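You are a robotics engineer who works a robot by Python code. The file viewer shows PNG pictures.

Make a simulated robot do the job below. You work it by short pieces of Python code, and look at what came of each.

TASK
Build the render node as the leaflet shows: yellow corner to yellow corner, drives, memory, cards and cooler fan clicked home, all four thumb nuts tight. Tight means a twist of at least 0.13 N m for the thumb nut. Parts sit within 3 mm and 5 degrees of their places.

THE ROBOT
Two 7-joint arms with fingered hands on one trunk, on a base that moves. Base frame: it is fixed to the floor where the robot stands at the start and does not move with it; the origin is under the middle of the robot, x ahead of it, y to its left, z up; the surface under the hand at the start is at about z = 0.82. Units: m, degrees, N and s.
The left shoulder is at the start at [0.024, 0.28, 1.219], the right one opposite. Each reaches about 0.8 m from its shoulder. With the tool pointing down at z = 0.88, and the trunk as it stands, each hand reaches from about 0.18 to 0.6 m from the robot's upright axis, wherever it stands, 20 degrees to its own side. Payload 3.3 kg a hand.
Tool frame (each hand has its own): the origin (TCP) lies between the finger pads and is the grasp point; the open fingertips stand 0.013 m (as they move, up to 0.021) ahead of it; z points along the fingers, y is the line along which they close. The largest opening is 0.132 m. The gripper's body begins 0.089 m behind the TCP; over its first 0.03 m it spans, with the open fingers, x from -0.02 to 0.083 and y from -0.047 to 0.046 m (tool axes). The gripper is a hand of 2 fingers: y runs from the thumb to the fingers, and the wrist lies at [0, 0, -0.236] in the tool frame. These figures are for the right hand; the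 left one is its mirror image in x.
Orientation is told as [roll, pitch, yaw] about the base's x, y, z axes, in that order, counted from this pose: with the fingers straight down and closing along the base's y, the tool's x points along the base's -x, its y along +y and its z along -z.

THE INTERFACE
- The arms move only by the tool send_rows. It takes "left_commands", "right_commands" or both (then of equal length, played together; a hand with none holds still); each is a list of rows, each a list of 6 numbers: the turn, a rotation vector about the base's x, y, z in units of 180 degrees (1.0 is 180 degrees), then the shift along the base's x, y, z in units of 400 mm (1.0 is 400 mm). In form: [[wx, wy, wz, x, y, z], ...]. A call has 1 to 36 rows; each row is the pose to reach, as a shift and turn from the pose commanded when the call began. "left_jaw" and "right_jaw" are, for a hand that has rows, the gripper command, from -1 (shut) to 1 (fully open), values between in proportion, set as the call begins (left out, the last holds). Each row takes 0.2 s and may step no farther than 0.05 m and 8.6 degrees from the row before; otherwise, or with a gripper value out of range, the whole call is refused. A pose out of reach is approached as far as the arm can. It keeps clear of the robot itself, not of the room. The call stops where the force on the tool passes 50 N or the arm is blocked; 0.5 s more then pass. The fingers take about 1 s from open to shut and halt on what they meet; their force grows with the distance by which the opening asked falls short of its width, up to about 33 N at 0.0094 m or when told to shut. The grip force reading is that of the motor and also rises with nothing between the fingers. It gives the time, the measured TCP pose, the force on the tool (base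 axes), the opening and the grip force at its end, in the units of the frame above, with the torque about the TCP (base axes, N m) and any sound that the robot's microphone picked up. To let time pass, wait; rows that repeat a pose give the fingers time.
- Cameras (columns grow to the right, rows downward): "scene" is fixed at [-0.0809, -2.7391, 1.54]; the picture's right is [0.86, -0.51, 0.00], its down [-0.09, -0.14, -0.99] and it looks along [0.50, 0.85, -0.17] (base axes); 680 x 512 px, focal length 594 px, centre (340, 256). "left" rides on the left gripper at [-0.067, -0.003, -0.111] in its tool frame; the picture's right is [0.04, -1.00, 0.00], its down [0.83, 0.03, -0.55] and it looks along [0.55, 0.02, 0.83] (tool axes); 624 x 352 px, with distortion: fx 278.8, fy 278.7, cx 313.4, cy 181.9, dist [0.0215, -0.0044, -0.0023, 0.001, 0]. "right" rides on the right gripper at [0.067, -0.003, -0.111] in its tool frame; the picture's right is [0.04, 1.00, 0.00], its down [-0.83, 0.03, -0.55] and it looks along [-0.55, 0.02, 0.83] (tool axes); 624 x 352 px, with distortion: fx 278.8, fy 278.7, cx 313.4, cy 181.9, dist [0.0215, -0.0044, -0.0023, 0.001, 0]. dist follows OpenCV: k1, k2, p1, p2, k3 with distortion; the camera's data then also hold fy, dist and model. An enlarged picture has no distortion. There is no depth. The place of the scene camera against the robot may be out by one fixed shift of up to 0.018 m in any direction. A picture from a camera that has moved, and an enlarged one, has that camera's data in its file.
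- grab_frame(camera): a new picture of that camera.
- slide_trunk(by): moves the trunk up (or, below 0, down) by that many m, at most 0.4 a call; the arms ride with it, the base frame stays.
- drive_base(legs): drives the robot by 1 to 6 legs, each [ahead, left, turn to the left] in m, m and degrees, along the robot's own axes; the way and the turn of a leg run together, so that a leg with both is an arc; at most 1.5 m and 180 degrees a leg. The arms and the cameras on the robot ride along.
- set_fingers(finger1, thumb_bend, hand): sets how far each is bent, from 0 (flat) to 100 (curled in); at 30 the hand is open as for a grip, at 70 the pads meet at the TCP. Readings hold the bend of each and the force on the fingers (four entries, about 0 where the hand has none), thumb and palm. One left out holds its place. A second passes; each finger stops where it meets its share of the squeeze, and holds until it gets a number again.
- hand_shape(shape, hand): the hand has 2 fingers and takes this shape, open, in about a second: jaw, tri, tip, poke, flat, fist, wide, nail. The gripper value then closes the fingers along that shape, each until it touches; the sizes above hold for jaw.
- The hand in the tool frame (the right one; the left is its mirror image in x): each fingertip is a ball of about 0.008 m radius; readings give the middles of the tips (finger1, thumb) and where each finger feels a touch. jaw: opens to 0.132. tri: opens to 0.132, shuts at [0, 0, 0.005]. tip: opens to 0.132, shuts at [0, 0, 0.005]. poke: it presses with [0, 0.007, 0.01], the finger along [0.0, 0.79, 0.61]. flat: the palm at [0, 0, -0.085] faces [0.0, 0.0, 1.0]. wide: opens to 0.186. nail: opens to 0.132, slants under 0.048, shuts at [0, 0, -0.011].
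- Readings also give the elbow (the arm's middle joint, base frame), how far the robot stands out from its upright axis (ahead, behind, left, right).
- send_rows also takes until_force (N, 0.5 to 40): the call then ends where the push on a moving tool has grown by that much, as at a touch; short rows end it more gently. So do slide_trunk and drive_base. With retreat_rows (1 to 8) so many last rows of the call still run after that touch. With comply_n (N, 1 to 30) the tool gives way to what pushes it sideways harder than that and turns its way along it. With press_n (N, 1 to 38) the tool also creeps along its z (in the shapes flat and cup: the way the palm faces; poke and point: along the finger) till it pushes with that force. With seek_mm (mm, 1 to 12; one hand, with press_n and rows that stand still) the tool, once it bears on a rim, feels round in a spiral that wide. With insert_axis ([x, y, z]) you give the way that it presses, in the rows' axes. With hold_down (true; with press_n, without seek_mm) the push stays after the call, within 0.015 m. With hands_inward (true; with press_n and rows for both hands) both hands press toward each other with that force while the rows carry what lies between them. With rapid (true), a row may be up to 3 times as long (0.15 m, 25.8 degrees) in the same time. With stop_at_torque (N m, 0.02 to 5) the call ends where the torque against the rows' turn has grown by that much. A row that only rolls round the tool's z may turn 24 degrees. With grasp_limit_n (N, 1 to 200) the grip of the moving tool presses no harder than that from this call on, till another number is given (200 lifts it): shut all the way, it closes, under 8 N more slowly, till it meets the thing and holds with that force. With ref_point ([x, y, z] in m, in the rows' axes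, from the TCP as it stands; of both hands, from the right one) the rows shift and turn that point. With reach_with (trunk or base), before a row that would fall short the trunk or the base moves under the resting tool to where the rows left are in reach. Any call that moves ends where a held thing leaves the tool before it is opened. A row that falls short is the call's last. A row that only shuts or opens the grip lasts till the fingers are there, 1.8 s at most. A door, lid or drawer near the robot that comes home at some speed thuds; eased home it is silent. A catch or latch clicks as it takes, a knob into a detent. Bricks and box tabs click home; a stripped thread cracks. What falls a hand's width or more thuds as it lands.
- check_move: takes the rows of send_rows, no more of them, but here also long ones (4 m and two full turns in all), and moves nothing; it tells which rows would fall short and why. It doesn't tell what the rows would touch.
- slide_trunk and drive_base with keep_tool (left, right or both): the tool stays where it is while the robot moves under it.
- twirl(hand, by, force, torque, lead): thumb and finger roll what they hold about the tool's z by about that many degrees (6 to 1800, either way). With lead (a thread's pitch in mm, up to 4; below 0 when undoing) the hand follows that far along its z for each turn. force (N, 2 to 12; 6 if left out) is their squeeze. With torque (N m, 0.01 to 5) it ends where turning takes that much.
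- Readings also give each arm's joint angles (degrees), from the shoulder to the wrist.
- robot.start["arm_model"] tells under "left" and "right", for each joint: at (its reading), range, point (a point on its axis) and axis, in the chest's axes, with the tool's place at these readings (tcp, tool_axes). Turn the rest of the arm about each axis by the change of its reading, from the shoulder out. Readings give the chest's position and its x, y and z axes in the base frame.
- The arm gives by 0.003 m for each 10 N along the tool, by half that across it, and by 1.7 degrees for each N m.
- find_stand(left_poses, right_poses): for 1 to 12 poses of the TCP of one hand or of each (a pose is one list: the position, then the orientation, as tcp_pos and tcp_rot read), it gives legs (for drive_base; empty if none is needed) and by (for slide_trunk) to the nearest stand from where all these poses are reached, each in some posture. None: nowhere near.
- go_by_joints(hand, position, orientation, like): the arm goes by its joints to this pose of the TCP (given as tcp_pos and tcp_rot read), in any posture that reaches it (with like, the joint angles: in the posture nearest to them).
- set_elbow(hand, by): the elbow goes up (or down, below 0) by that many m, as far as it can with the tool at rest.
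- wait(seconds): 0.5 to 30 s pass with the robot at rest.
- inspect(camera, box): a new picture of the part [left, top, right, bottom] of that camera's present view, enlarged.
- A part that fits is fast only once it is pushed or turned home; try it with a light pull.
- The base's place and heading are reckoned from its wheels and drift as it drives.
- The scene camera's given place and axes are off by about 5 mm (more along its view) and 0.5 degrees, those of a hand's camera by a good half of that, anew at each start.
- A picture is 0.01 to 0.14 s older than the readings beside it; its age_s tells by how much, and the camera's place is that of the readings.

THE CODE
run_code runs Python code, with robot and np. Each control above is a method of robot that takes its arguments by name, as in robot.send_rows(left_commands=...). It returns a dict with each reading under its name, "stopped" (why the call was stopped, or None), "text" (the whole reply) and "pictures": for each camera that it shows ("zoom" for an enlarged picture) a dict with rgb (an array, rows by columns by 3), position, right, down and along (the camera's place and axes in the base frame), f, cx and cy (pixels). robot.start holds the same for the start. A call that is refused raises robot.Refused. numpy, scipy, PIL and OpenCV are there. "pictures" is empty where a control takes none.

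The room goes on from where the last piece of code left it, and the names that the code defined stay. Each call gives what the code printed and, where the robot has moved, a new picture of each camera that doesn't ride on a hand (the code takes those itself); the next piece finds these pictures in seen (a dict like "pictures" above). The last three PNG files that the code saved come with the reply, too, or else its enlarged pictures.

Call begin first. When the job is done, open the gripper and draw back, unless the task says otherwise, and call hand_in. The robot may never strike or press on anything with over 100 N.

Request:
begin()

```text
The code runs in /workdir/runs/start0.
t: 0.0
left_tcp_pos: [0.4374, 0.1213, 1.0962]
left_tcp_rot: [0.0, 0.1, 0.0]
left_contact_force: [-0.4, 0.0, 0.1]
left_moment: [-0.04, 0.02, 0.0]
left_finger_gap: 0.1322
left_grasp_force: 0.1
left_shape: jaw
left_bend: [30.0, 30.0]
left_finger forces: [0.1, 0.0, 0.1, 0.1, 0.0, 0.0]
left_fingertips: [[-0.0002, 0.0734, 0.0051], [-0.0005, -0.0749, 0.0055]]
left_joint angles: [135.0, -0.9, -127.6, 75.2, -65.5, 51.5, -107.5]
left_elbow: [0.2469, 0.2539, 1.4102]
right_tcp_pos: [0.3842, -0.1408, 1.0672]
right_tcp_rot: [0.0, 0.1, 0.0]
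right_contact_force: [-1.6, -0.1, 0.0]
right_moment: [0.02, -0.03, 0.01]
right_finger_gap: 0.1317
right_grasp_force: 0.2
right_shape: jaw
right_bend: [30.0, 30.0]
right_finger forces: [0.0, 0.1, 0.1, 0.0, 0.0, 0.0]
right_fingertips: [[0.0002, 0.0736, 0.0054], [-0.0001, -0.0734, 0.0054]]
right_joint angles: [128.2, 12.7, -108.9, 95.9, -76.5, 34.7, 81.3]
right_elbow: [0.2599, -0.3196, 1.3844]
trunk travel left (down, up): [-0.5, 0.261]
robot x, y, heading: [0.0007, 0.0014, 0.2]
stands out: [0.528, 0.28, 0.343, 0.38]
chest position: [0.0089, -0.0008, 1.2183]
chest axes: [[0.9997, 0.0, -0.0237], [0.0, 1.0, 0.0003], [0.0237, -0.0003, 0.9997]]
at 0 s; pictures: scene
```

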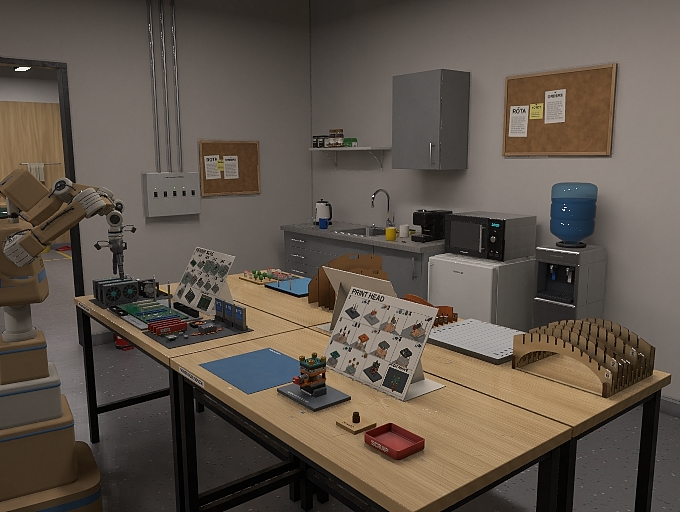

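```python
from PIL import Image
import time
print(robot.start.keys())
print(robot.start['arm_model'])
def save(p,name):
    Image.fromarray(np.asarray(p['rgb']).astype(np.uint8)).save(name)
r=robot.inspect(camera='scene',box=[70,230,270,380]); save(r['pictures']['zoom'],'a.png')
r=robot.grab_frame(camera='left'); print(r['text']); print({k:v for k,v in r['pictures']['left'].items() if k!='rgb'}); save(r['pictures']['left'],'b.png')
r=robot.grab_frame(camera='right'); save(r['pictures']['right'],'c.png')
```

```text
dict_keys(['stopped', 'text', 't', 'left_tcp_pos', 'left_tcp_rot', 'left_contact_force', 'left_moment', 'left_finger_gap', 'left_grasp_force', 'left_shape', 'left_bend', 'left_finger forces', 'left_fingertips', 'left_joint angles', 'left_elbow', 'right_tcp_pos', 'right_tcp_rot', 'right_contact_force', 'right_moment', 'right_finger_gap', 'right_grasp_force', 'right_shape', 'right_bend', 'right_finger forces', 'right_fingertips', 'right_joint angles', 'right_elbow', 'trunk travel left (down, up)', 'robot x, y, heading', 'stands out', 'chest position', 'chest axes', 'pictures', 'arm_model'])
{'left': {'at': [135.01, -0.92, -127.61, 75.16, -65.47, 51.55, -107.53], 'range': [[-66.0, 170.0], [-23.0, 147.0], [-147.0, 147.0], [2.0, 144.0], [-84.0, 84.0], [-115.0, 115.0], [-172.0, 172.0]], 'point': [[0.0151, 0.2145, 0.0008], [0.0151, 0.2805, 0.0008], [0.0766, 0.2792, 0.0628], [0.2321, 0.2535, 0.1951], [0.3652, 0.1063, 0.1698], [0.4193, 0.123, 0.1272], [0.4207, 0.123, 0.0722]], 'axis': [[0.0, -1.0, 0.0003], [-0.71, 0.0002, 0.7042], [-0.7041, 0.0159, -0.7099], [0.5694, 0.6101, -0.551], [-0.572, -0.1875, -0.7986], [-0.3008, 0.9536, -0.0084], [-0.0266, 0.0004, 0.9996]], 'slides': [False, False, False, False, False, False, False], 'tcp': [0.4256, 0.1229, -0.1091], 'tool_axes':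 [[-0.9996, 0.0002, -0.0266], [0.0002, 1.0, -0.0004], [0.0266, -0.0004, -0.9996]]}, 'right': {'at': [128.2, 12.68, -108.87, 95.88, -76.46, 34.68, 81.33], 'range': [[-66.0, 170.0], [-23.0, 147.0], [-147.0, 147.0], [2.0, 144.0], [-84.0, 84.0], [-115.0, 115.0], [-172.0, 172.0]], 'point': [[0.0151, -0.2138, 0.0009], [0.0151, -0.2799, 0.001], [0.0818, -0.2991, 0.054], [0.2479, -0.3176, 0.1741], [0.3266, -0.1348, 0.1539], [0.368, -0.141, 0.0968], [0.3694, -0.141, 0.0418]], 'axis': [[0.0, -1.0, 0.0003], [0.6216, -0.0002, -0.7833], [0.7642, -0.2193, 0.6065], [-0.5326, 0.3158, 0.7853], [0.7975, -0.1235, 0.5906], [0.1509, 0.9885, 0.003], [0.0266, -0.0011, -0.9996]], 'slides': [False, False, False, False, False, False, False], 'tcp': [0.3743, -0.1412, -0.1394], 'tool_axes': [[-0.9996, 0.0003, -0.0266], [0.0003, 1.0, -0.0011], [0.0266, -0.0011, -0.9996]]}}
taken
{'position': array([0.5047, 0.1189, 1.2068]), 'right': array([-0.0416, -0.9992, -0.001 ]), 'down': array([-0.8321,  0.0341,  0.5534]), 'along': array([-0.553 ,  0.0238, -0.8328]), 'f': 278.8, 'cx': 313.4, 'cy': 181.9, 'fy': 278.7, 'dist': array([ 0.0215, -0.0044, -0.0023,  0.001 ,  0.    ]), 'model': 'radial', 'age_s': 0.029}
at 0 s; pictures: a.png, b.png, c.png
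```

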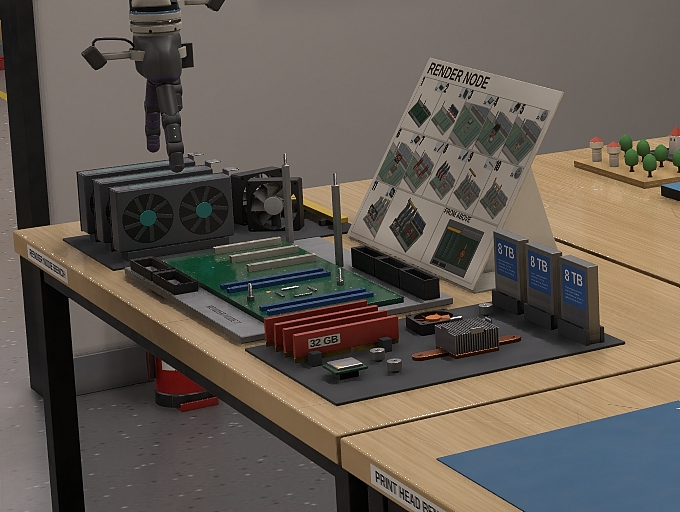

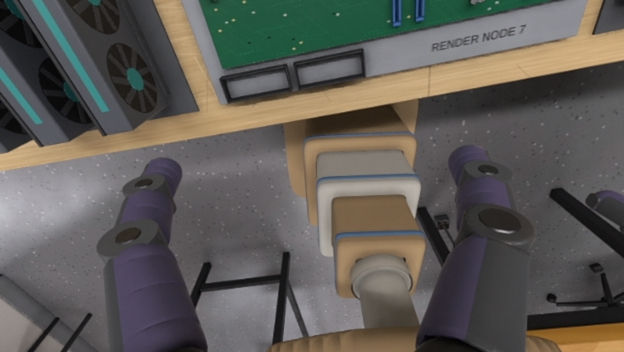

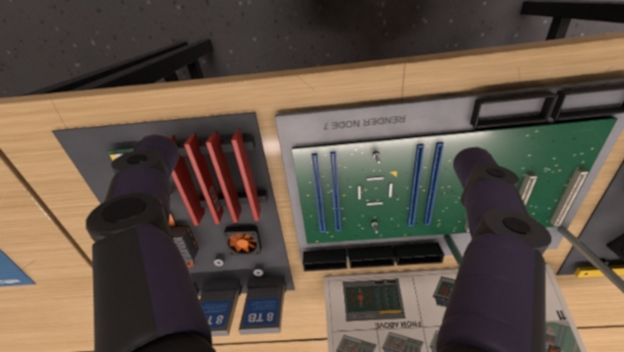

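```python
r=robot.inspect(camera='scene',box=[168,242,244,322]); save(r['pictures']['zoom'],'a.png'); print({k:v for k,v in r['pictures']['zoom'].items() if k!='rgb'}, r['pictures']['zoom']['rgb'].shape)
r=robot.inspect(camera='scene',box=[140,290,260,355]); save(r['pictures']['zoom'],'b.png')
r=robot.inspect(camera='scene',box=[85,265,200,335]); save(r['pictures']['zoom'],'c.png')
```

```text
{'position': array([-0.0809, -2.7391,  1.54  ]), 'right': array([ 0.8593, -0.5115,  0.    ]), 'down': array([-0.0858, -0.1441, -0.9858]), 'along': array([ 0.5043,  0.8471, -0.1677]), 'f': 3801.8, 'cx': 1197.6, 'cy': 89.6, 'age_s': 0.035} (512, 680, 3)
at 0 s; pictures: a.png, b.png, c.png
```

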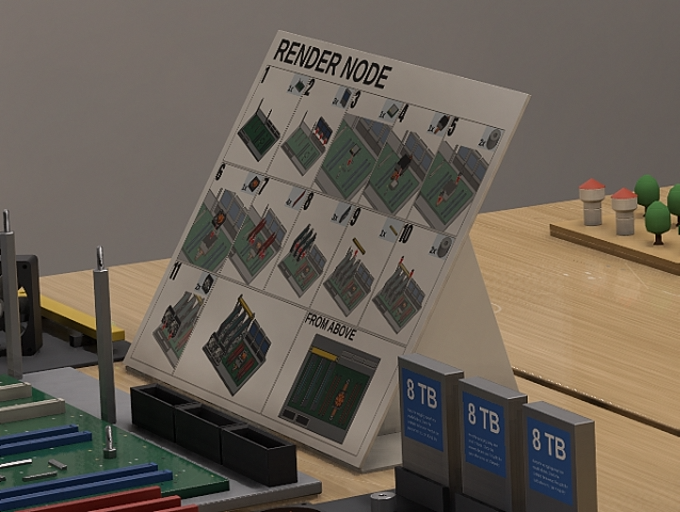

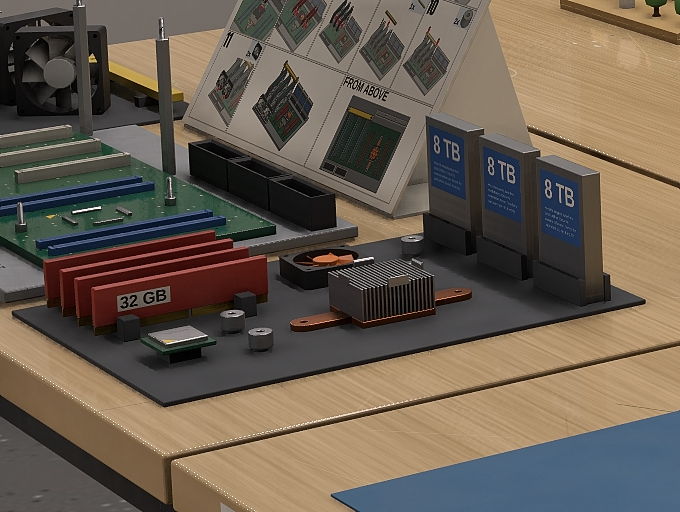

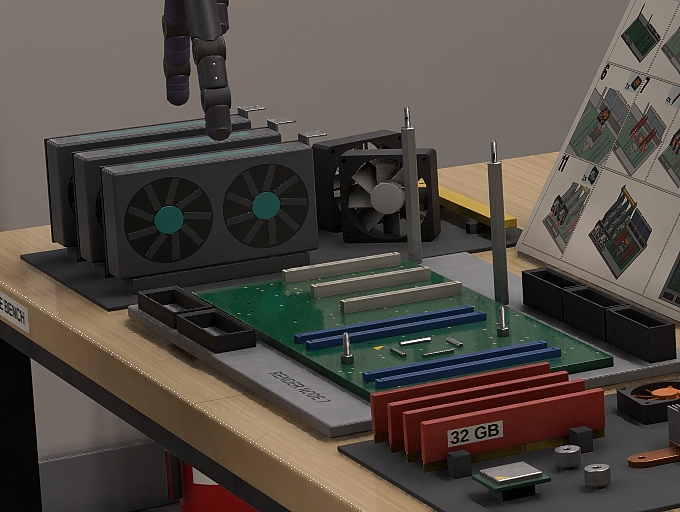

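```python
import cv2, json
from scipy.spatial.transform import Rotation as Rot
R0=np.diag([-1.,1,-1])
def Rof(rpy): return Rot.from_euler('xyz',rpy,degrees=True).as_matrix()@R0
def rpyof(R): return Rot.from_matrix(R@R0.T).as_euler('xyz',degrees=True)
def ray(p,u,v):
    if p.get('dist') is not None:
        K=np.array([[p['f'],0,p['cx']],[0,p.get('fy',p['f']),p['cy']],[0,0,1.]])
        x,y=cv2.undistortPoints(np.array([[[u,v]]],float),K,np.array(p['dist'],float))[0,0]
    else:
        x,y=(u-p['cx'])/p['f'],(v-p['cy'])/p['f']
    d=np.array(p['along'])+x*np.array(p['right'])+y*np.array(p['down'])
    return np.array(p['position'],float),d/np.linalg.norm(d)
def onz(p,u,v,z):
    o,d=ray(p,u,v); return o+d*(z-o[2])/d[2]
def proj(p,X):
    X=np.atleast_2d(np.array(X,float))-np.array(p['position'])
    c=np.stack([X@np.array(p['right']),X@np.array(p['down']),X@np.array(p['along'])],1)
    x,y=c[:,0]/c[:,2],c[:,1]/c[:,2]
    if p.get('dist') is not None:
        k1,k2,p1,p2,k3=p['dist']; r2=x*x+y*y; f=1+k1*r2+k2*r2*r2+k3*r2**3
        x,y=x*f+2*p1*x*y+p2*(r2+2*x*x), y*f+p1*(r2+2*y*y)+2*p2*x*y
    return np.stack([p['cx']+p['f']*x,p['cy']+p.get('fy',p['f'])*y],1)
def tri(*obs):
    A=np.zeros((3,3));b=np.zeros(3);rs=[]
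    for p,u,v in obs:
        o,d=ray(p,u,v);M=np.eye(3)-np.outer(d,d);A+=M;b+=M@o;rs.append((o,M))
    X=np.linalg.solve(A,b)
    return X,[round(float(np.linalg.norm(M@(X-o)))*1000,2) for o,M in rs]
np.set_printoptions(precision=4,suppress=True,linewidth=160)
pr=robot.grab_frame(camera='right')['pictures']['right']
for n,(u,v) in dict(trayL=(277,115),leafL=(326,277),leafR=(556,272),matA=(55,131),matB=(256,112),matC=(293,290),sock=(375,191),fan=(243,240),edge1=(0,98),edge2=(623,35)).items():
    print(n,onz(pr,u,v,0.825))
print(robot.grab_frame(camera='right').keys())
```

```text
trayL [ 0.448  -0.1866  0.825 ]
leafL [ 0.7731 -0.1015  0.825 ]
leafR [0.7379 0.3318 0.825 ]
matA [ 0.484  -0.4839  0.825 ]
matB [ 0.4451 -0.2137  0.825 ]
matC [ 0.8169 -0.166   0.825 ]
sock [ 0.5638 -0.0391  0.825 ]
fan [ 0.6784 -0.2538  0.825 ]
edge1 [ 0.4424 -0.5307  0.825 ]
edge2 [0.3438 0.1979 0.825 ]
dict_keys(['stopped', 'text', 'taken', 'pictures'])
at 0 s; pictures: none, as the robot has not moved
```

```python
S={'r':robot.start}
def upd(r):
    if 'right_tcp_pos' in r or 'left_tcp_pos' in r:
        d=dict(S['r']); d.update(r); S['r']=d
    return r
def pos(h): return np.array(S['r'][h+'_tcp_pos'],float)
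def rot(h): return Rof(S['r'][h+'_tcp_rot'])
def st(h,r=None):
    r=r or S['r']
    print(h,'t',r.get('t'),'pos',r[h+'_tcp_pos'],'rot',r[h+'_tcp_rot'],'F',r[h+'_contact_force'],'M',r[h+'_moment'],'gap',r[h+'_finger_gap'],'grip',r[h+'_grasp_force'],'stop',r.get('stopped'))
def mkrows(dp,rv,step=0.04,astep=7.5,n=None):
    dp=np.array(dp,float);rv=np.array(rv,float)
    n=n or max(1,int(np.ceil(max(np.linalg.norm(dp)/step,np.degrees(np.linalg.norm(rv))/astep))))
    return [list(rv*(i/n)/np.pi)+list(dp*(i/n)/0.4) for i in range(1,n+1)]
def send(h,rows,jaw=None,**kw):
    a={h+'_commands':[[float(x) for x in r] for r in rows]}
    if jaw is not None: a[h+'_jaw']=float(jaw)
    a.update(kw)
    return upd(robot.send_rows(**a))
def delta(h,p=None,rpy=None,R=None):
    dp=np.zeros(3) if p is None else np.array(p,float)-pos(h)
    if R is None and rpy is not None: R=Rof(rpy)
    rv=np.zeros(3) if R is None else Rot.from_matrix(R@rot(h).T).as_rotvec()
    return dp,rv
def go(h,p=None,rpy=None,R=None,step=0.04,astep=7.5,jaw=None,q=False,**kw):
    for k in range(4):
        dp,rv=delta(h,p,rpy,R)
        rows=mkrows(dp,rv,step,astep)
        r=send(h,rows[:36],jaw,**kw)
        if len(rows)<=36 or r['stopped']: break
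    if not q: st(h)
    return r
def rel(h,dp,rv=(0,0,0),step=0.04,astep=7.5,jaw=None,q=False,hold=0,**kw):
    rows=mkrows(dp,np.radians(rv),step,astep); rows+= [rows[-1]]*hold
    r=send(h,rows,jaw,**kw)
    if not q: st(h)
    return r
def chk(h,p,rpy):
    dp,rv=delta(h,p,rpy)
    r=robot.check_move(**{h+'_commands':[[float(x) for x in r] for r in mkrows(dp,rv,0.1,20)]})
    print(r['text'])
def cam(h,name=None):
    p=robot.grab_frame(camera=h)['pictures'][h]
    if name: save(p,name)
    return p
def zoom(h,box,name=None):
    p=robot.inspect(camera=h,box=[int(round(b)) for b in box])['pictures']['zoom']
    if name: save(p,name)
    return p
r=go('left',[0.40,0.36,1.15],[0,0,0])
print(r['text'])
r=go('right',[0.52,0.06,1.14],[0,-25,8])
p=cam('right','a.png')
```

```text
left t 2.5 pos [0.3979, 0.3626, 1.1484] rot [0.0, 0.1, 0.0] F [-0.3, 0.9, 0.9] M [0.0, 0.0, -0.01] gap 0.1322 grip 0.1 stop None
t: 2.5
left_tcp_pos: [0.3979, 0.3626, 1.1484]
left_tcp_rot: [0.0, 0.1, 0.0]
left_contact_force: [-0.3, 0.9, 0.9]
left_moment: [0.0, 0.0, -0.01]
left_finger_gap: 0.1322
left_grasp_force: 0.1
left_shape: jaw
left_bend: [30.0, 30.0]
left_finger forces: [0.0, 0.1, 0.0, 0.0, 0.0, 0.0]
left_fingertips: [[-0.0002, 0.0734, 0.0051], [-0.0005, -0.0749, 0.0055]]
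left_joint angles: [152.2, 26.6, -147.4, 87.6, -74.5, 52.1, -139.7]
left_elbow: [0.172, 0.3959, 1.4398]
right_tcp_pos: [0.3842, -0.1416, 1.0674]
right_tcp_rot: [-0.1, 0.1, 0.0]
right_contact_force: [-0.7, -0.5, 0.5]
right_moment: [0.03, -0.01, -0.02]
right_finger_gap: 0.1317
right_grasp_force: 0.2
right_shape: jaw
right_bend: [30.0, 30.0]
right_finger forces: [0.1, 0.0, 0.0, 0.2, 0.1, 0.0]
right_fingertips: [[0.0002, 0.0736, 0.0054], [-0.0001, -0.0734, 0.0054]]
right_joint angles: [128.1, 12.7, -109.0, 95.7, -76.5, 34.7, 81.2]
right_elbow: [0.2599, -0.3196, 1.3844]
left joints allow a turn about the tool's z of: [30.0, -310.0]
trunk travel left (down, up): [-0.5, 0.261]
robot x, y, heading: [0.0007, 0.0014, 0.2]
stands out: [0.49, 0.28, 0.472, 0.379]
chest position: [0.0087, 0.0021, 1.2185]
chest axes: [[0.9997, 0.0, -0.0234], [-0.0001, 1.0, -0.0009], [0.0234, 0.0009, 0.9997]]
right t 4.0 pos [0.4659, -0.0214, 1.1093] rot [0.3, -14.5, 4.6] F [-0.2, 0.1, -0.6] M [-0.01, 0.0, 0.01] gap 0.1317 grip 0.0 stop None
at 4 s; pictures: scene, a.png
```

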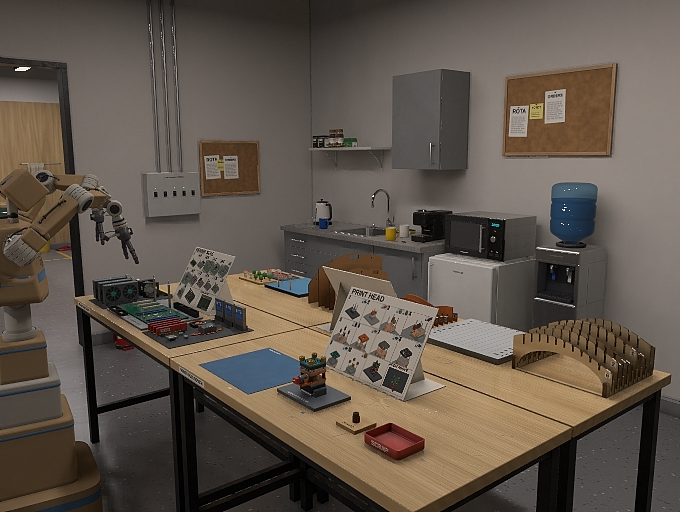

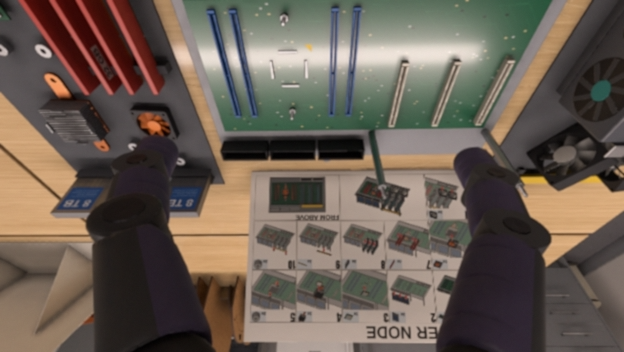

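```python
print(r['text'])
def zoomr(h,box,name):
    p=zoom(h,box); Image.fromarray(np.asarray(p['rgb']).astype(np.uint8)[::-1,::-1]).save(name); return p
zoomr('right',[245,170,375,243],'a.png')
zoomr('right',[245,220,375,293],'b.png')
zoomr('right',[245,260,375,333],'c.png')
```

```text
t: 4.0
left_tcp_pos: [0.3993, 0.3624, 1.1497]
left_tcp_rot: [0.0, 0.1, 0.0]
left_contact_force: [-0.2, 0.1, -0.1]
left_moment: [0.03, 0.0, 0.03]
left_finger_gap: 0.1322
left_grasp_force: 0.0
left_shape: jaw
left_bend: [30.0, 30.0]
left_finger forces: [0.0, 0.1, 0.0, 0.0, 0.0, 0.0]
left_fingertips: [[-0.0002, 0.0734, 0.0051], [-0.0005, -0.0749, 0.0055]]
left_joint angles: [152.3, 26.4, -147.3, 87.5, -74.6, 52.3, -139.7]
left_elbow: [0.1742, 0.395, 1.4409]
right_tcp_pos: [0.4659, -0.0214, 1.1093]
right_tcp_rot: [0.3, -14.5, 4.6]
right_contact_force: [-0.2, 0.1, -0.6]
right_moment: [-0.01, 0.0, 0.01]
right_finger_gap: 0.1317
right_grasp_force: 0.0
right_shape: jaw
right_bend: [30.0, 30.0]
right_finger forces: [0.1, 0.1, 0.0, 0.0, 0.0, 0.0]
right_fingertips: [[0.0002, 0.0736, 0.0054], [-0.0001, -0.0734, 0.0054]]
right_joint angles: [133.4, -12.8, -118.7, 66.5, -66.3, 38.5, 76.6]
right_elbow: [0.2399, -0.1934, 1.3977]
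right hand out of reach, approached as far as the arm can: row 5 (row 5: the arm would meet the robot's body; short by 0.032 m and 3.0 degrees)
right joints allow a turn about the tool's z of: [100.0, -90.0]
trunk travel left (down, up): [-0.5, 0.261]
robot x, y, heading: [0.0007, 0.0014, 0.2]
stands out: [0.49, 0.28, 0.472, 0.341]
chest position: [0.0087, 0.0026, 1.2183]
chest axes: [[0.9997, 0.0, -0.0235], [0.0, 1.0, -0.0013], [0.0235, 0.0013, 0.9997]]
at 4 s; pictures: a.png, b.png, c.png
```

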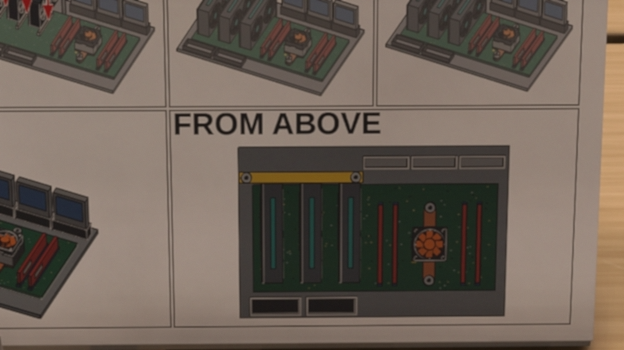

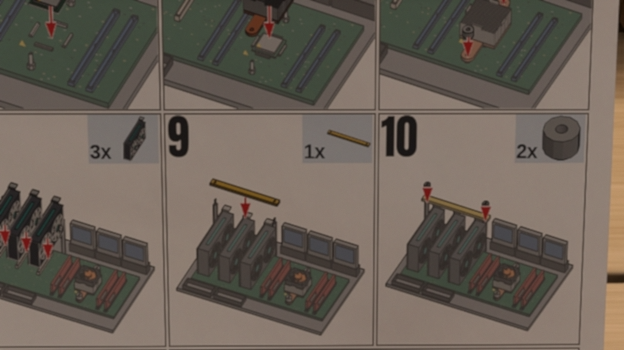

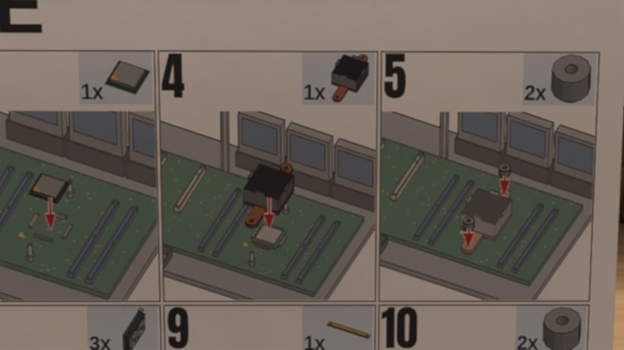

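```python
r=go('right',[0.47,-0.02,1.11],[0,-18,24])
print([l for l in r['text'].split('\n') if 'reach' in l])
p=cam('right','a.png')
```

```text
right t 5.6 pos [0.468, -0.0225, 1.1118] rot [0.4, -18.4, 23.9] F [-0.4, -0.5, -0.8] M [-0.02, 0.03, 0.01] gap 0.1317 grip 0.1 stop None
[]
at 6 s; pictures: scene, a.png
```

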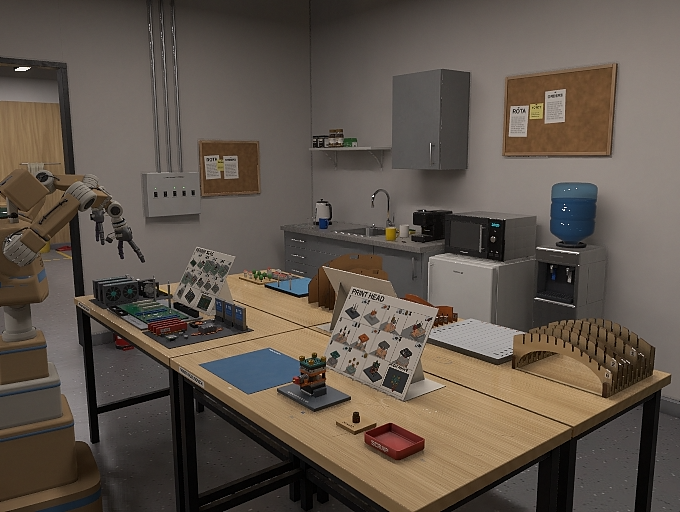

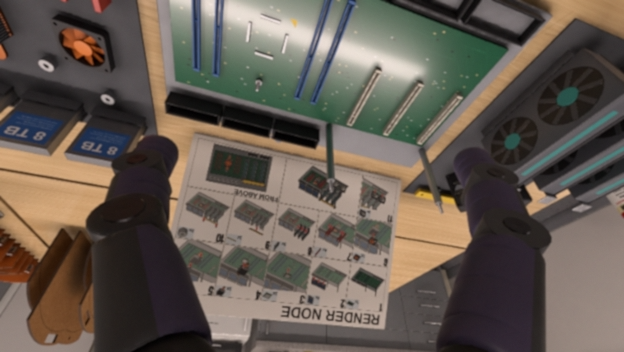

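```python
def zoomr(h,box,name,s=2):
    p=zoom(h,box); im=Image.fromarray(np.asarray(p['rgb']).astype(np.uint8)[::-1,::-1]); im.resize((im.width*s,im.height*s),Image.LANCZOS).save(name); return p
zoomr('right',[295,255,399,314],'a.png')
zoomr('right',[295,205,399,264],'b.png')
zoomr('right',[295,160,399,219],'c.png')
```

```text
at 6 s; pictures: a.png, b.png, c.png
```

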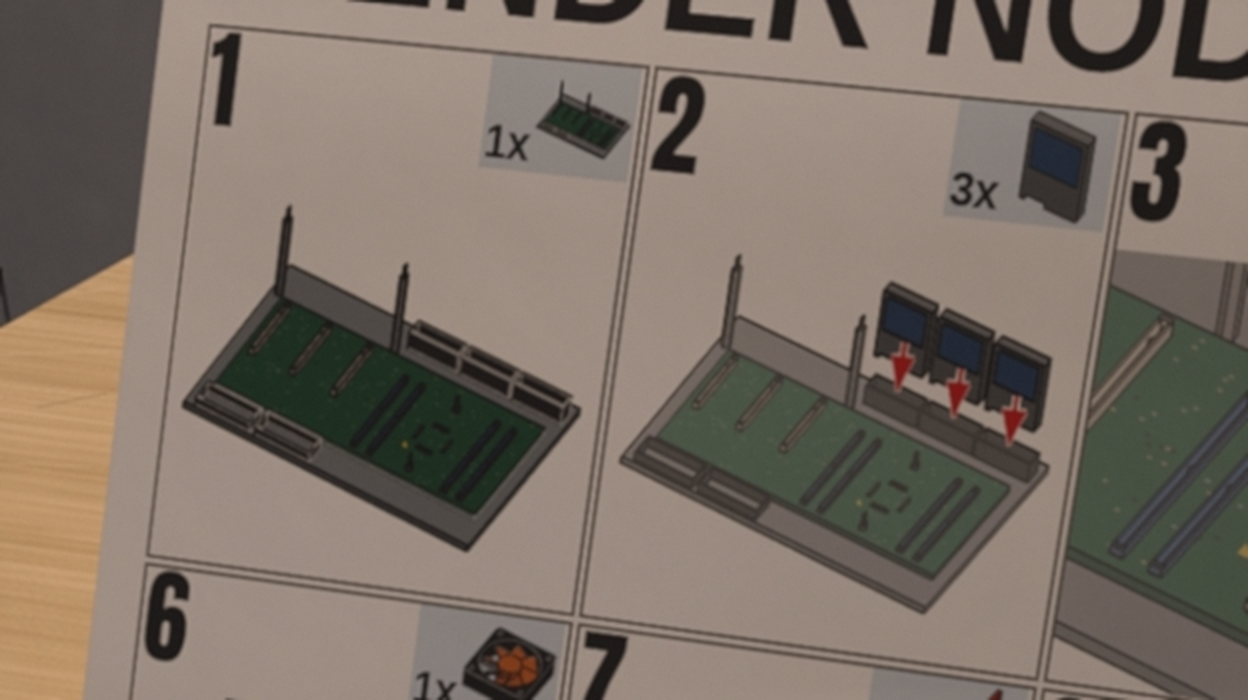

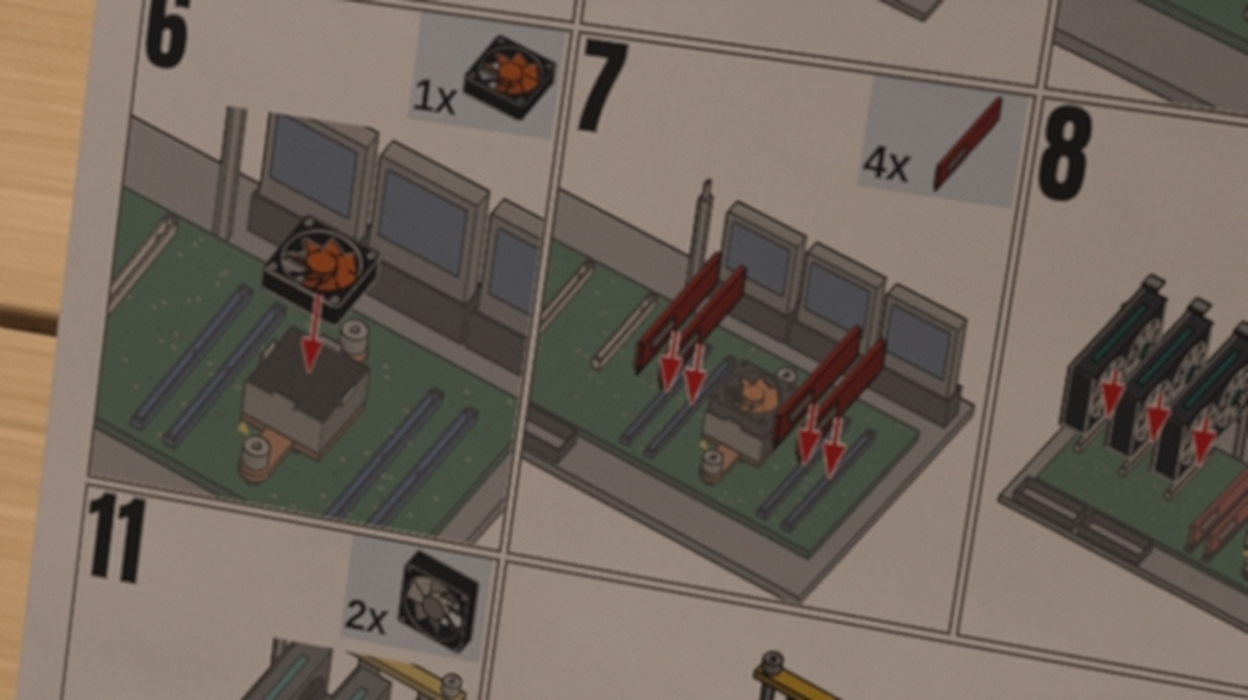

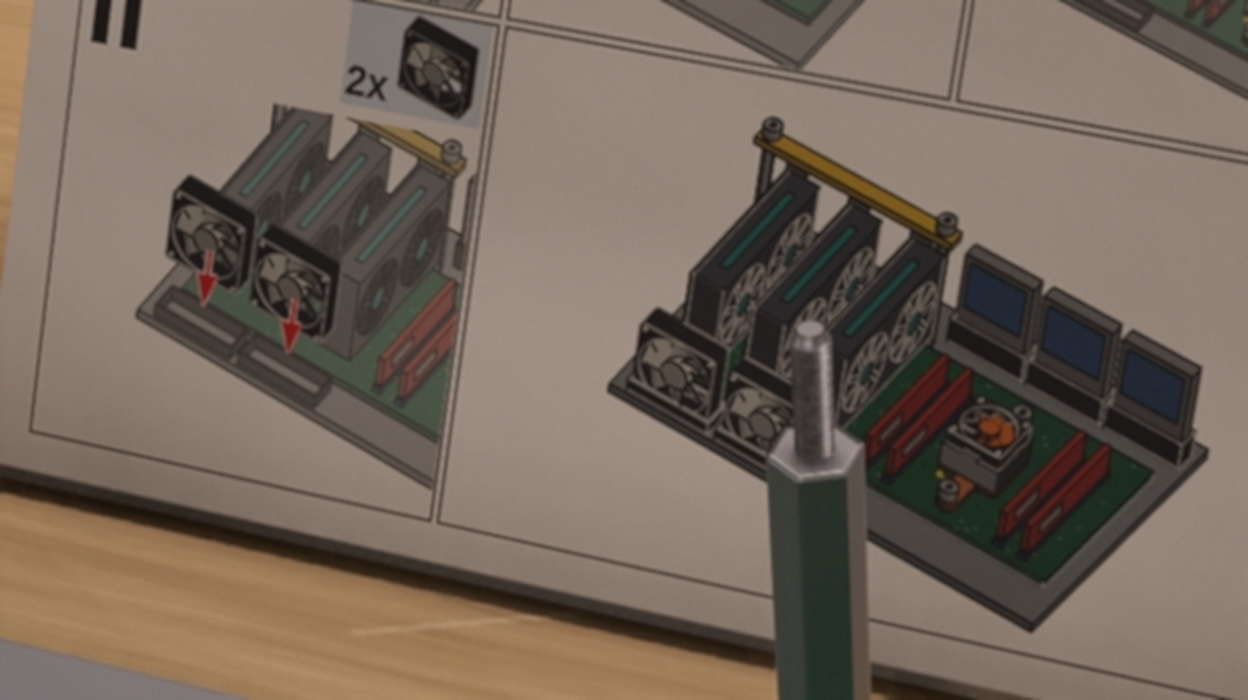

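```python
zoomr('right',[225,245,329,304],'a.png')
zoomr('right',[225,195,329,254],'b.png')
zoomr('right',[190,138,294,197],'c.png')
```

```text
at 6 s; pictures: a.png, b.png, c.png
```

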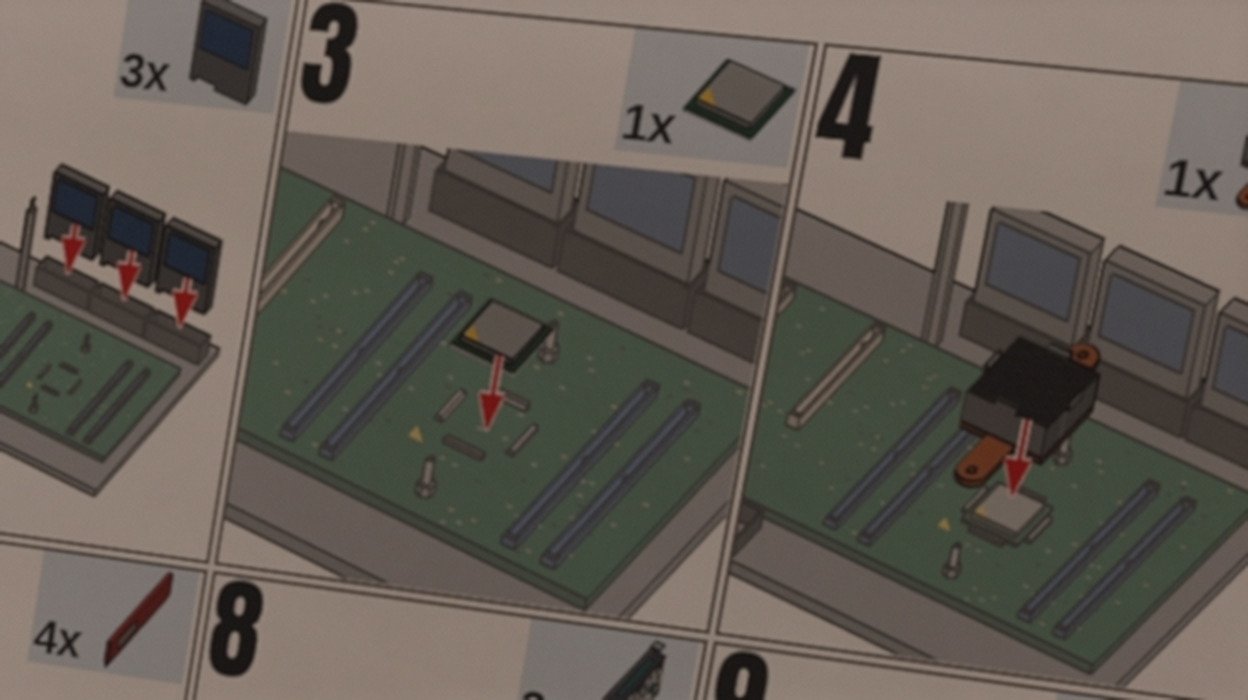

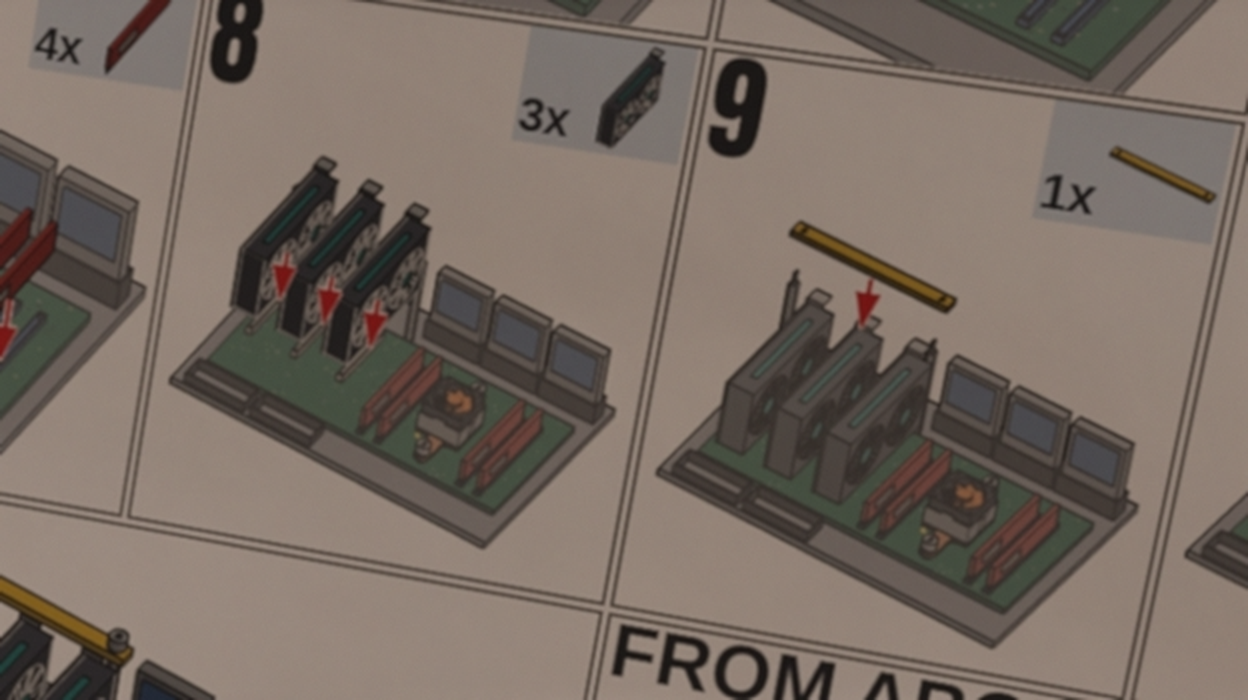

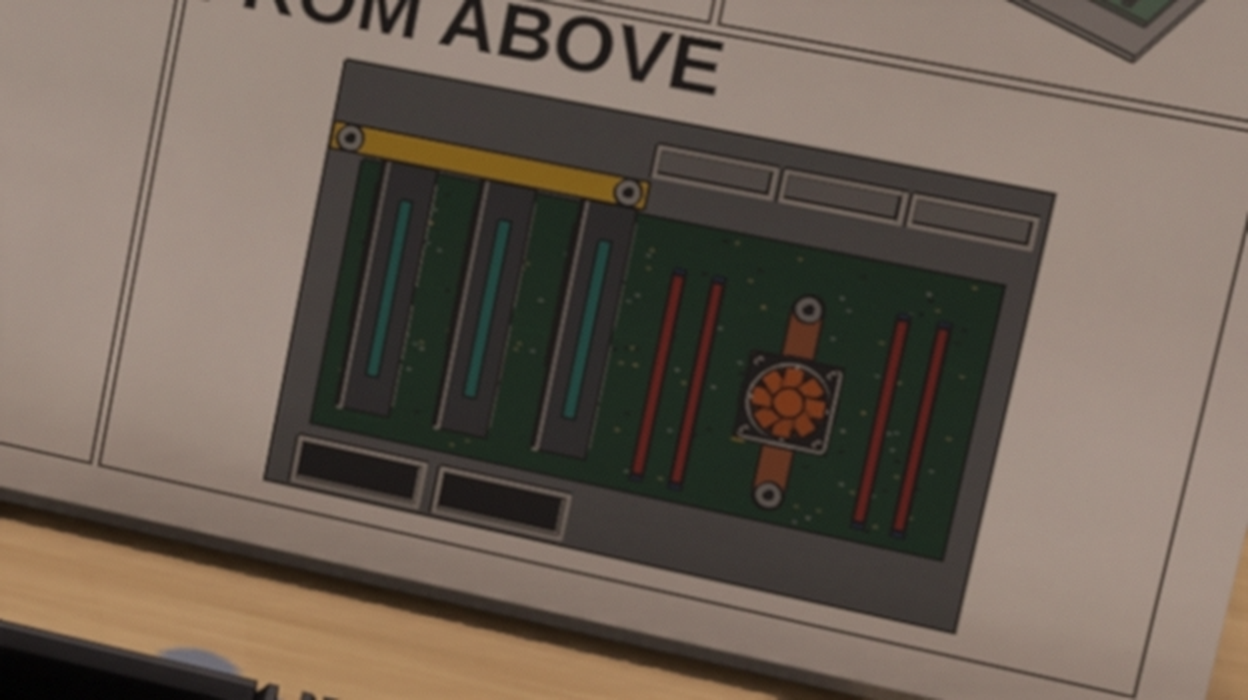

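```python
def why(r): print([l for l in r['text'].split('\n') if ('reach' in l or 'allow' in l or 'sound' in l or 'heard' in l)])
r=go('right',[0.45,-0.33,1.10],[0,0,8]); why(r)
pR=cam('right','a.png')
r=go('left',[0.38,0.38,1.15],[0,0,95]); why(r)
r=go('left',[0.38,0.40,1.15],[0,0,188]); why(r)
pL=cam('left','b.png')
```

```text
right t 8.2 pos [0.448, -0.3291, 1.1022] rot [-0.1, 0.3, 8.1] F [-0.9, 0.5, 0.5] M [-0.01, -0.02, 0.01] gap 0.1317 grip 0.1 stop None
["right joints allow a turn about the tool's z of: [140.0, -210.0]"]
left t 11.2 pos [0.3783, 0.379, 1.152] rot [0.2, 0.0, 94.8] F [0.7, -0.4, 0.6] M [0.0, -0.01, 0.0] gap 0.1322 grip 0.2 stop None
["left joints allow a turn about the tool's z of: [120.0, -220.0]"]
left t 14.2 pos [0.3804, 0.4011, 1.1516] rot [0.0, -0.6, -171.8] F [-0.2, 0.6, 0.3] M [-0.01, 0.03, 0.01] gap 0.1322 grip 0.0 stop None
["left joints allow a turn about the tool's z of: [210.0, -130.0]"]
at 14 s; pictures: scene, a.png, b.png
```

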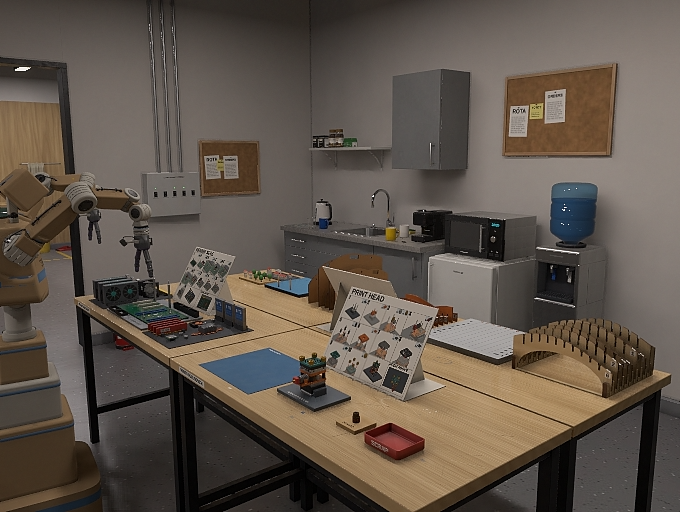

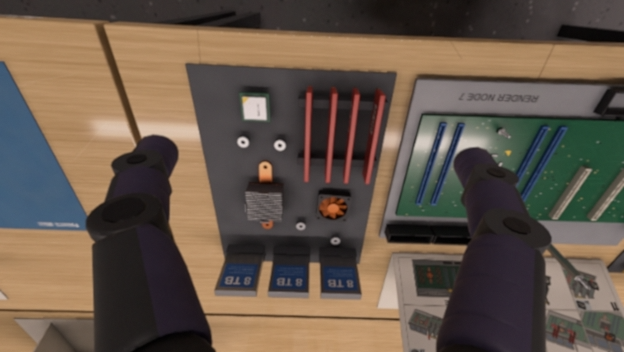

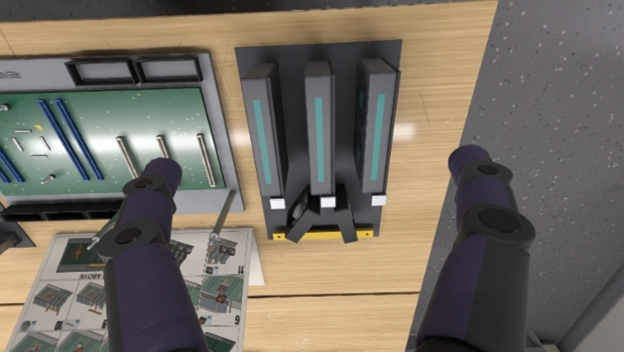

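```python
zR1=zoomr('right',[200,75,400,188],'a.png')
zR2=zoomr('right',[200,185,400,298],'b.png')
zL1=zoomr('left',[230,160,400,256],'c.png')
for n,(u,v,z) in dict(cpu=(255,106,.835),nut1=(243,142,.835),nut2=(280,145,.835),nut3=(301,226,.835),nut4=(336,241,.835),hs=(265,202,.86),fan=(334,207,.835),d1=(236,293,.925),d2=(288,294,.925),d3=(341,296,.925),bay=(409,232,.85),m1=(308,135,.86),m4=(375,138,.86),e1=(110,22,.82),e2=(620,45,.82)).items():
    print(n,onz(pR,u,v,z))
for n,(u,v,z) in dict(c1=(263,140,.92),c2=(320,140,.92),c3=(378,140,.92),f1=(303,225,.89),f2=(345,226,.89),bar=(322,235,.83),p1=(225,153,.83),sl=(205,160,.84),pk=(168,68,.84)).items():
    print(n,onz(pL,u,v,z))
```

```text
cpu [ 0.5219 -0.3973  0.835 ]
nut1 [ 0.5798 -0.4114  0.835 ]
nut2 [ 0.5746 -0.3566  0.835 ]
nut3 [ 0.73   -0.3002  0.835 ]
nut4 [ 0.7555 -0.2289  0.835 ]
hs [ 0.6667 -0.3676  0.86  ]
fan [ 0.6757 -0.2507  0.835 ]
d1 [ 0.818  -0.3939  0.925 ]
d2 [ 0.8047 -0.3071  0.925 ]
d3 [ 0.7934 -0.2175  0.925 ]
bay [ 0.6951 -0.1112  0.85  ]
m1 [ 0.54   -0.3194  0.86  ]
m4 [ 0.5277 -0.2278  0.86  ]
e1 [ 0.4564 -0.58    0.82  ]
e2 [0.369  0.0475 0.82  ]
c1 [0.4788 0.342  0.92  ]
c2 [0.4711 0.4176 0.92  ]
c3 [0.4635 0.4945 0.92  ]
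f1 [0.6505 0.4084 0.89  ]
f2 [0.6454 0.4828 0.89  ]
bar [0.7283 0.4531 0.83  ]
p1 [0.5528 0.2633 0.83  ]
sl [0.5645 0.2313 0.84  ]
pk [0.4195 0.1963 0.84  ]
at 14 s; pictures: a.png, b.png, c.png
```

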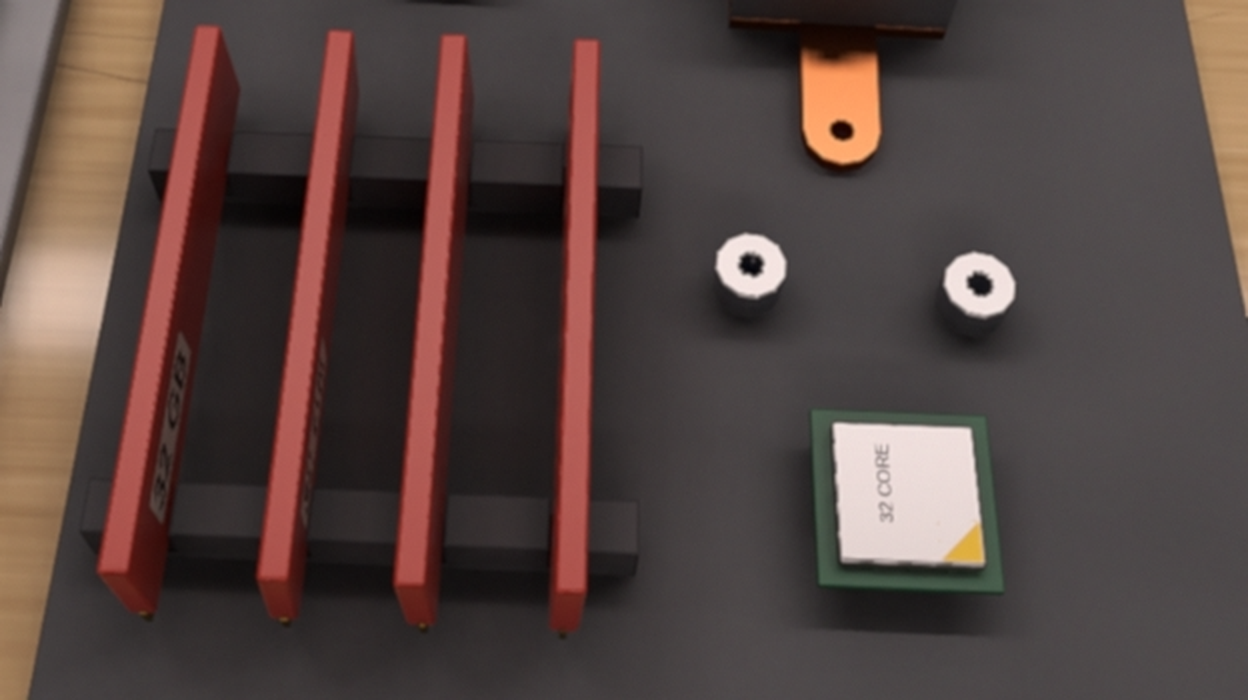

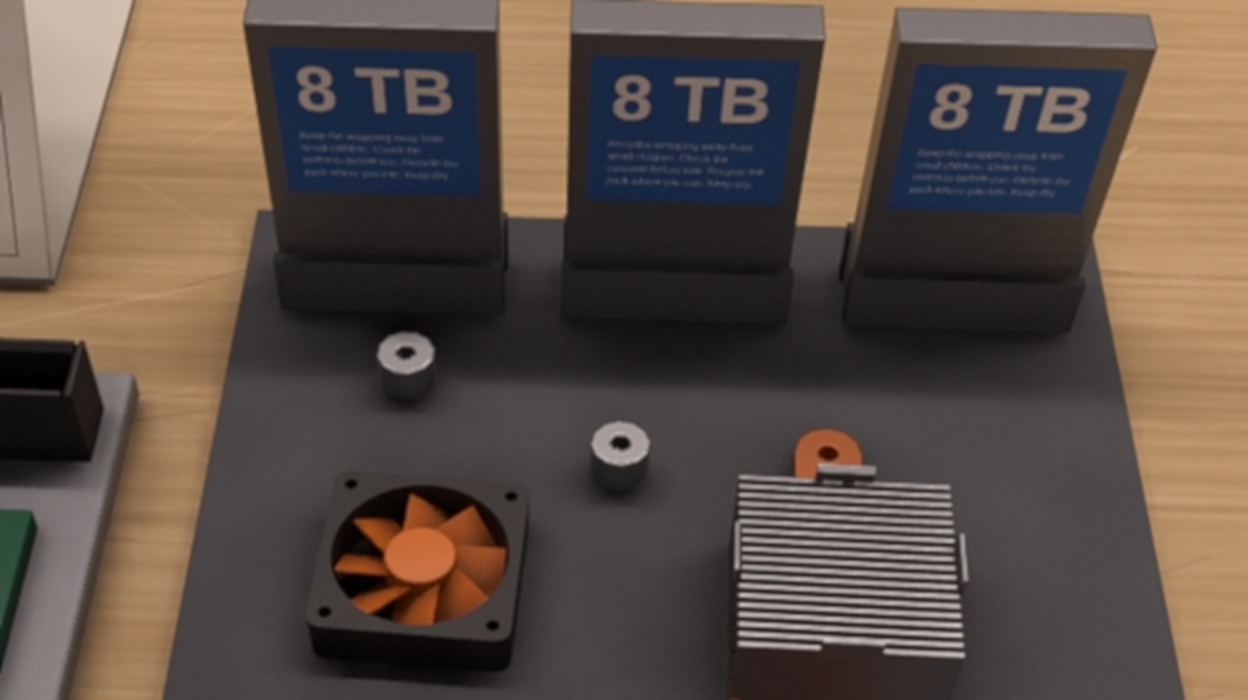

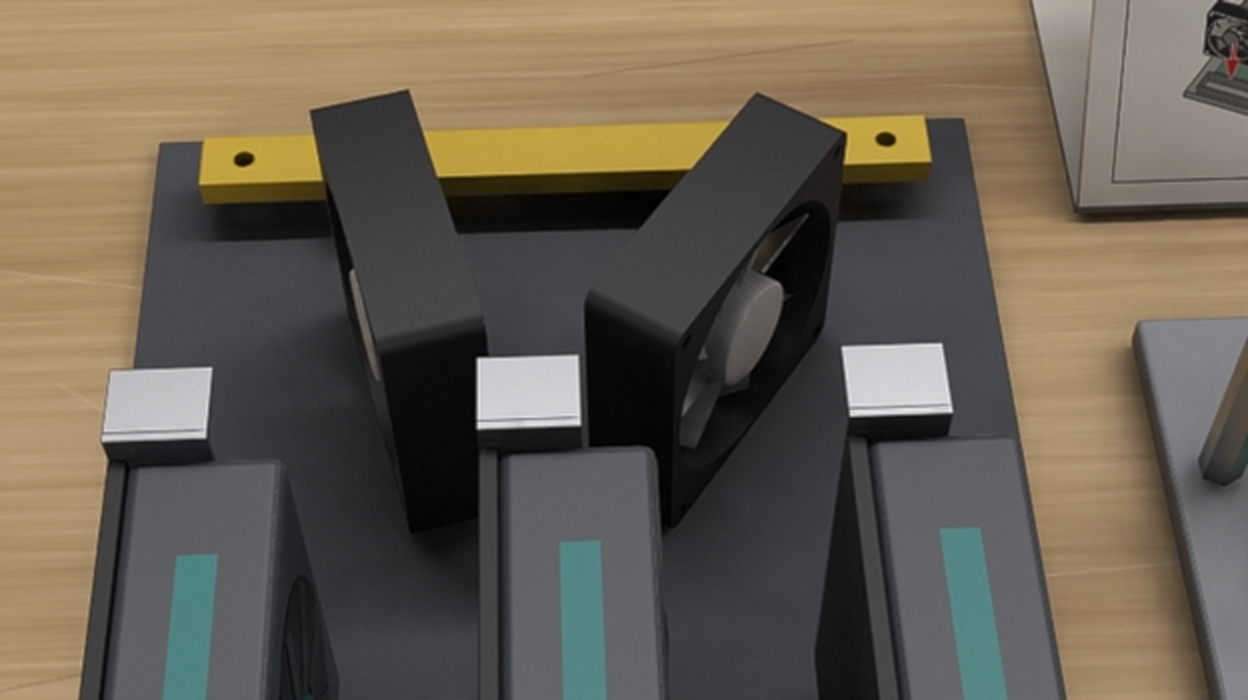

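```python
poses=[[0.818,-0.394,0.91,0,0,98],[0.793,-0.2175,0.98,0,0,98],[0.818,-0.394,0.98,0,0,98],[0.68,0.05,0.91,0,0,98],[0.68,0.05,0.99,0,0,98],[0.56,-0.04,0.85,0,0,8],[0.522,-0.397,0.84,0,0,8],[0.7555,-0.229,0.83,0,0,8]]
r=robot.find_stand(right_poses=poses); print(r['text'])
poses2=[p[:5]+[p[5]-180 if p[5]>90 else p[5]] for p in poses]
r=robot.find_stand(right_poses=poses2); print(r['text'])
r=robot.find_stand(right_poses=poses[:3]); print(r['text'])
r=robot.find_stand(right_poses=poses[3:6]); print(r['text'])
zoomr('scene',[0,160,200,512],'a.png',1); p=zoom('scene',[0,160,240,512],'a.png')
```

```text
legs: [[0.225, 0.0, 0.0], [0.0, 0.0, 30.0]]
by: 0.0
legs: [[0.15, -0.075, 0.0], [0.0, 0.0, 60.0]]
by: 0.0
legs: [[0.225, -0.075, 0.0], [0.0, 0.0, 30.0]]
by: 0.0
legs: [[0.225, 0.075, 0.0], [0.0, 0.0, 15.0]]
by: 0.0
at 14 s; pictures: scene, a.png
```

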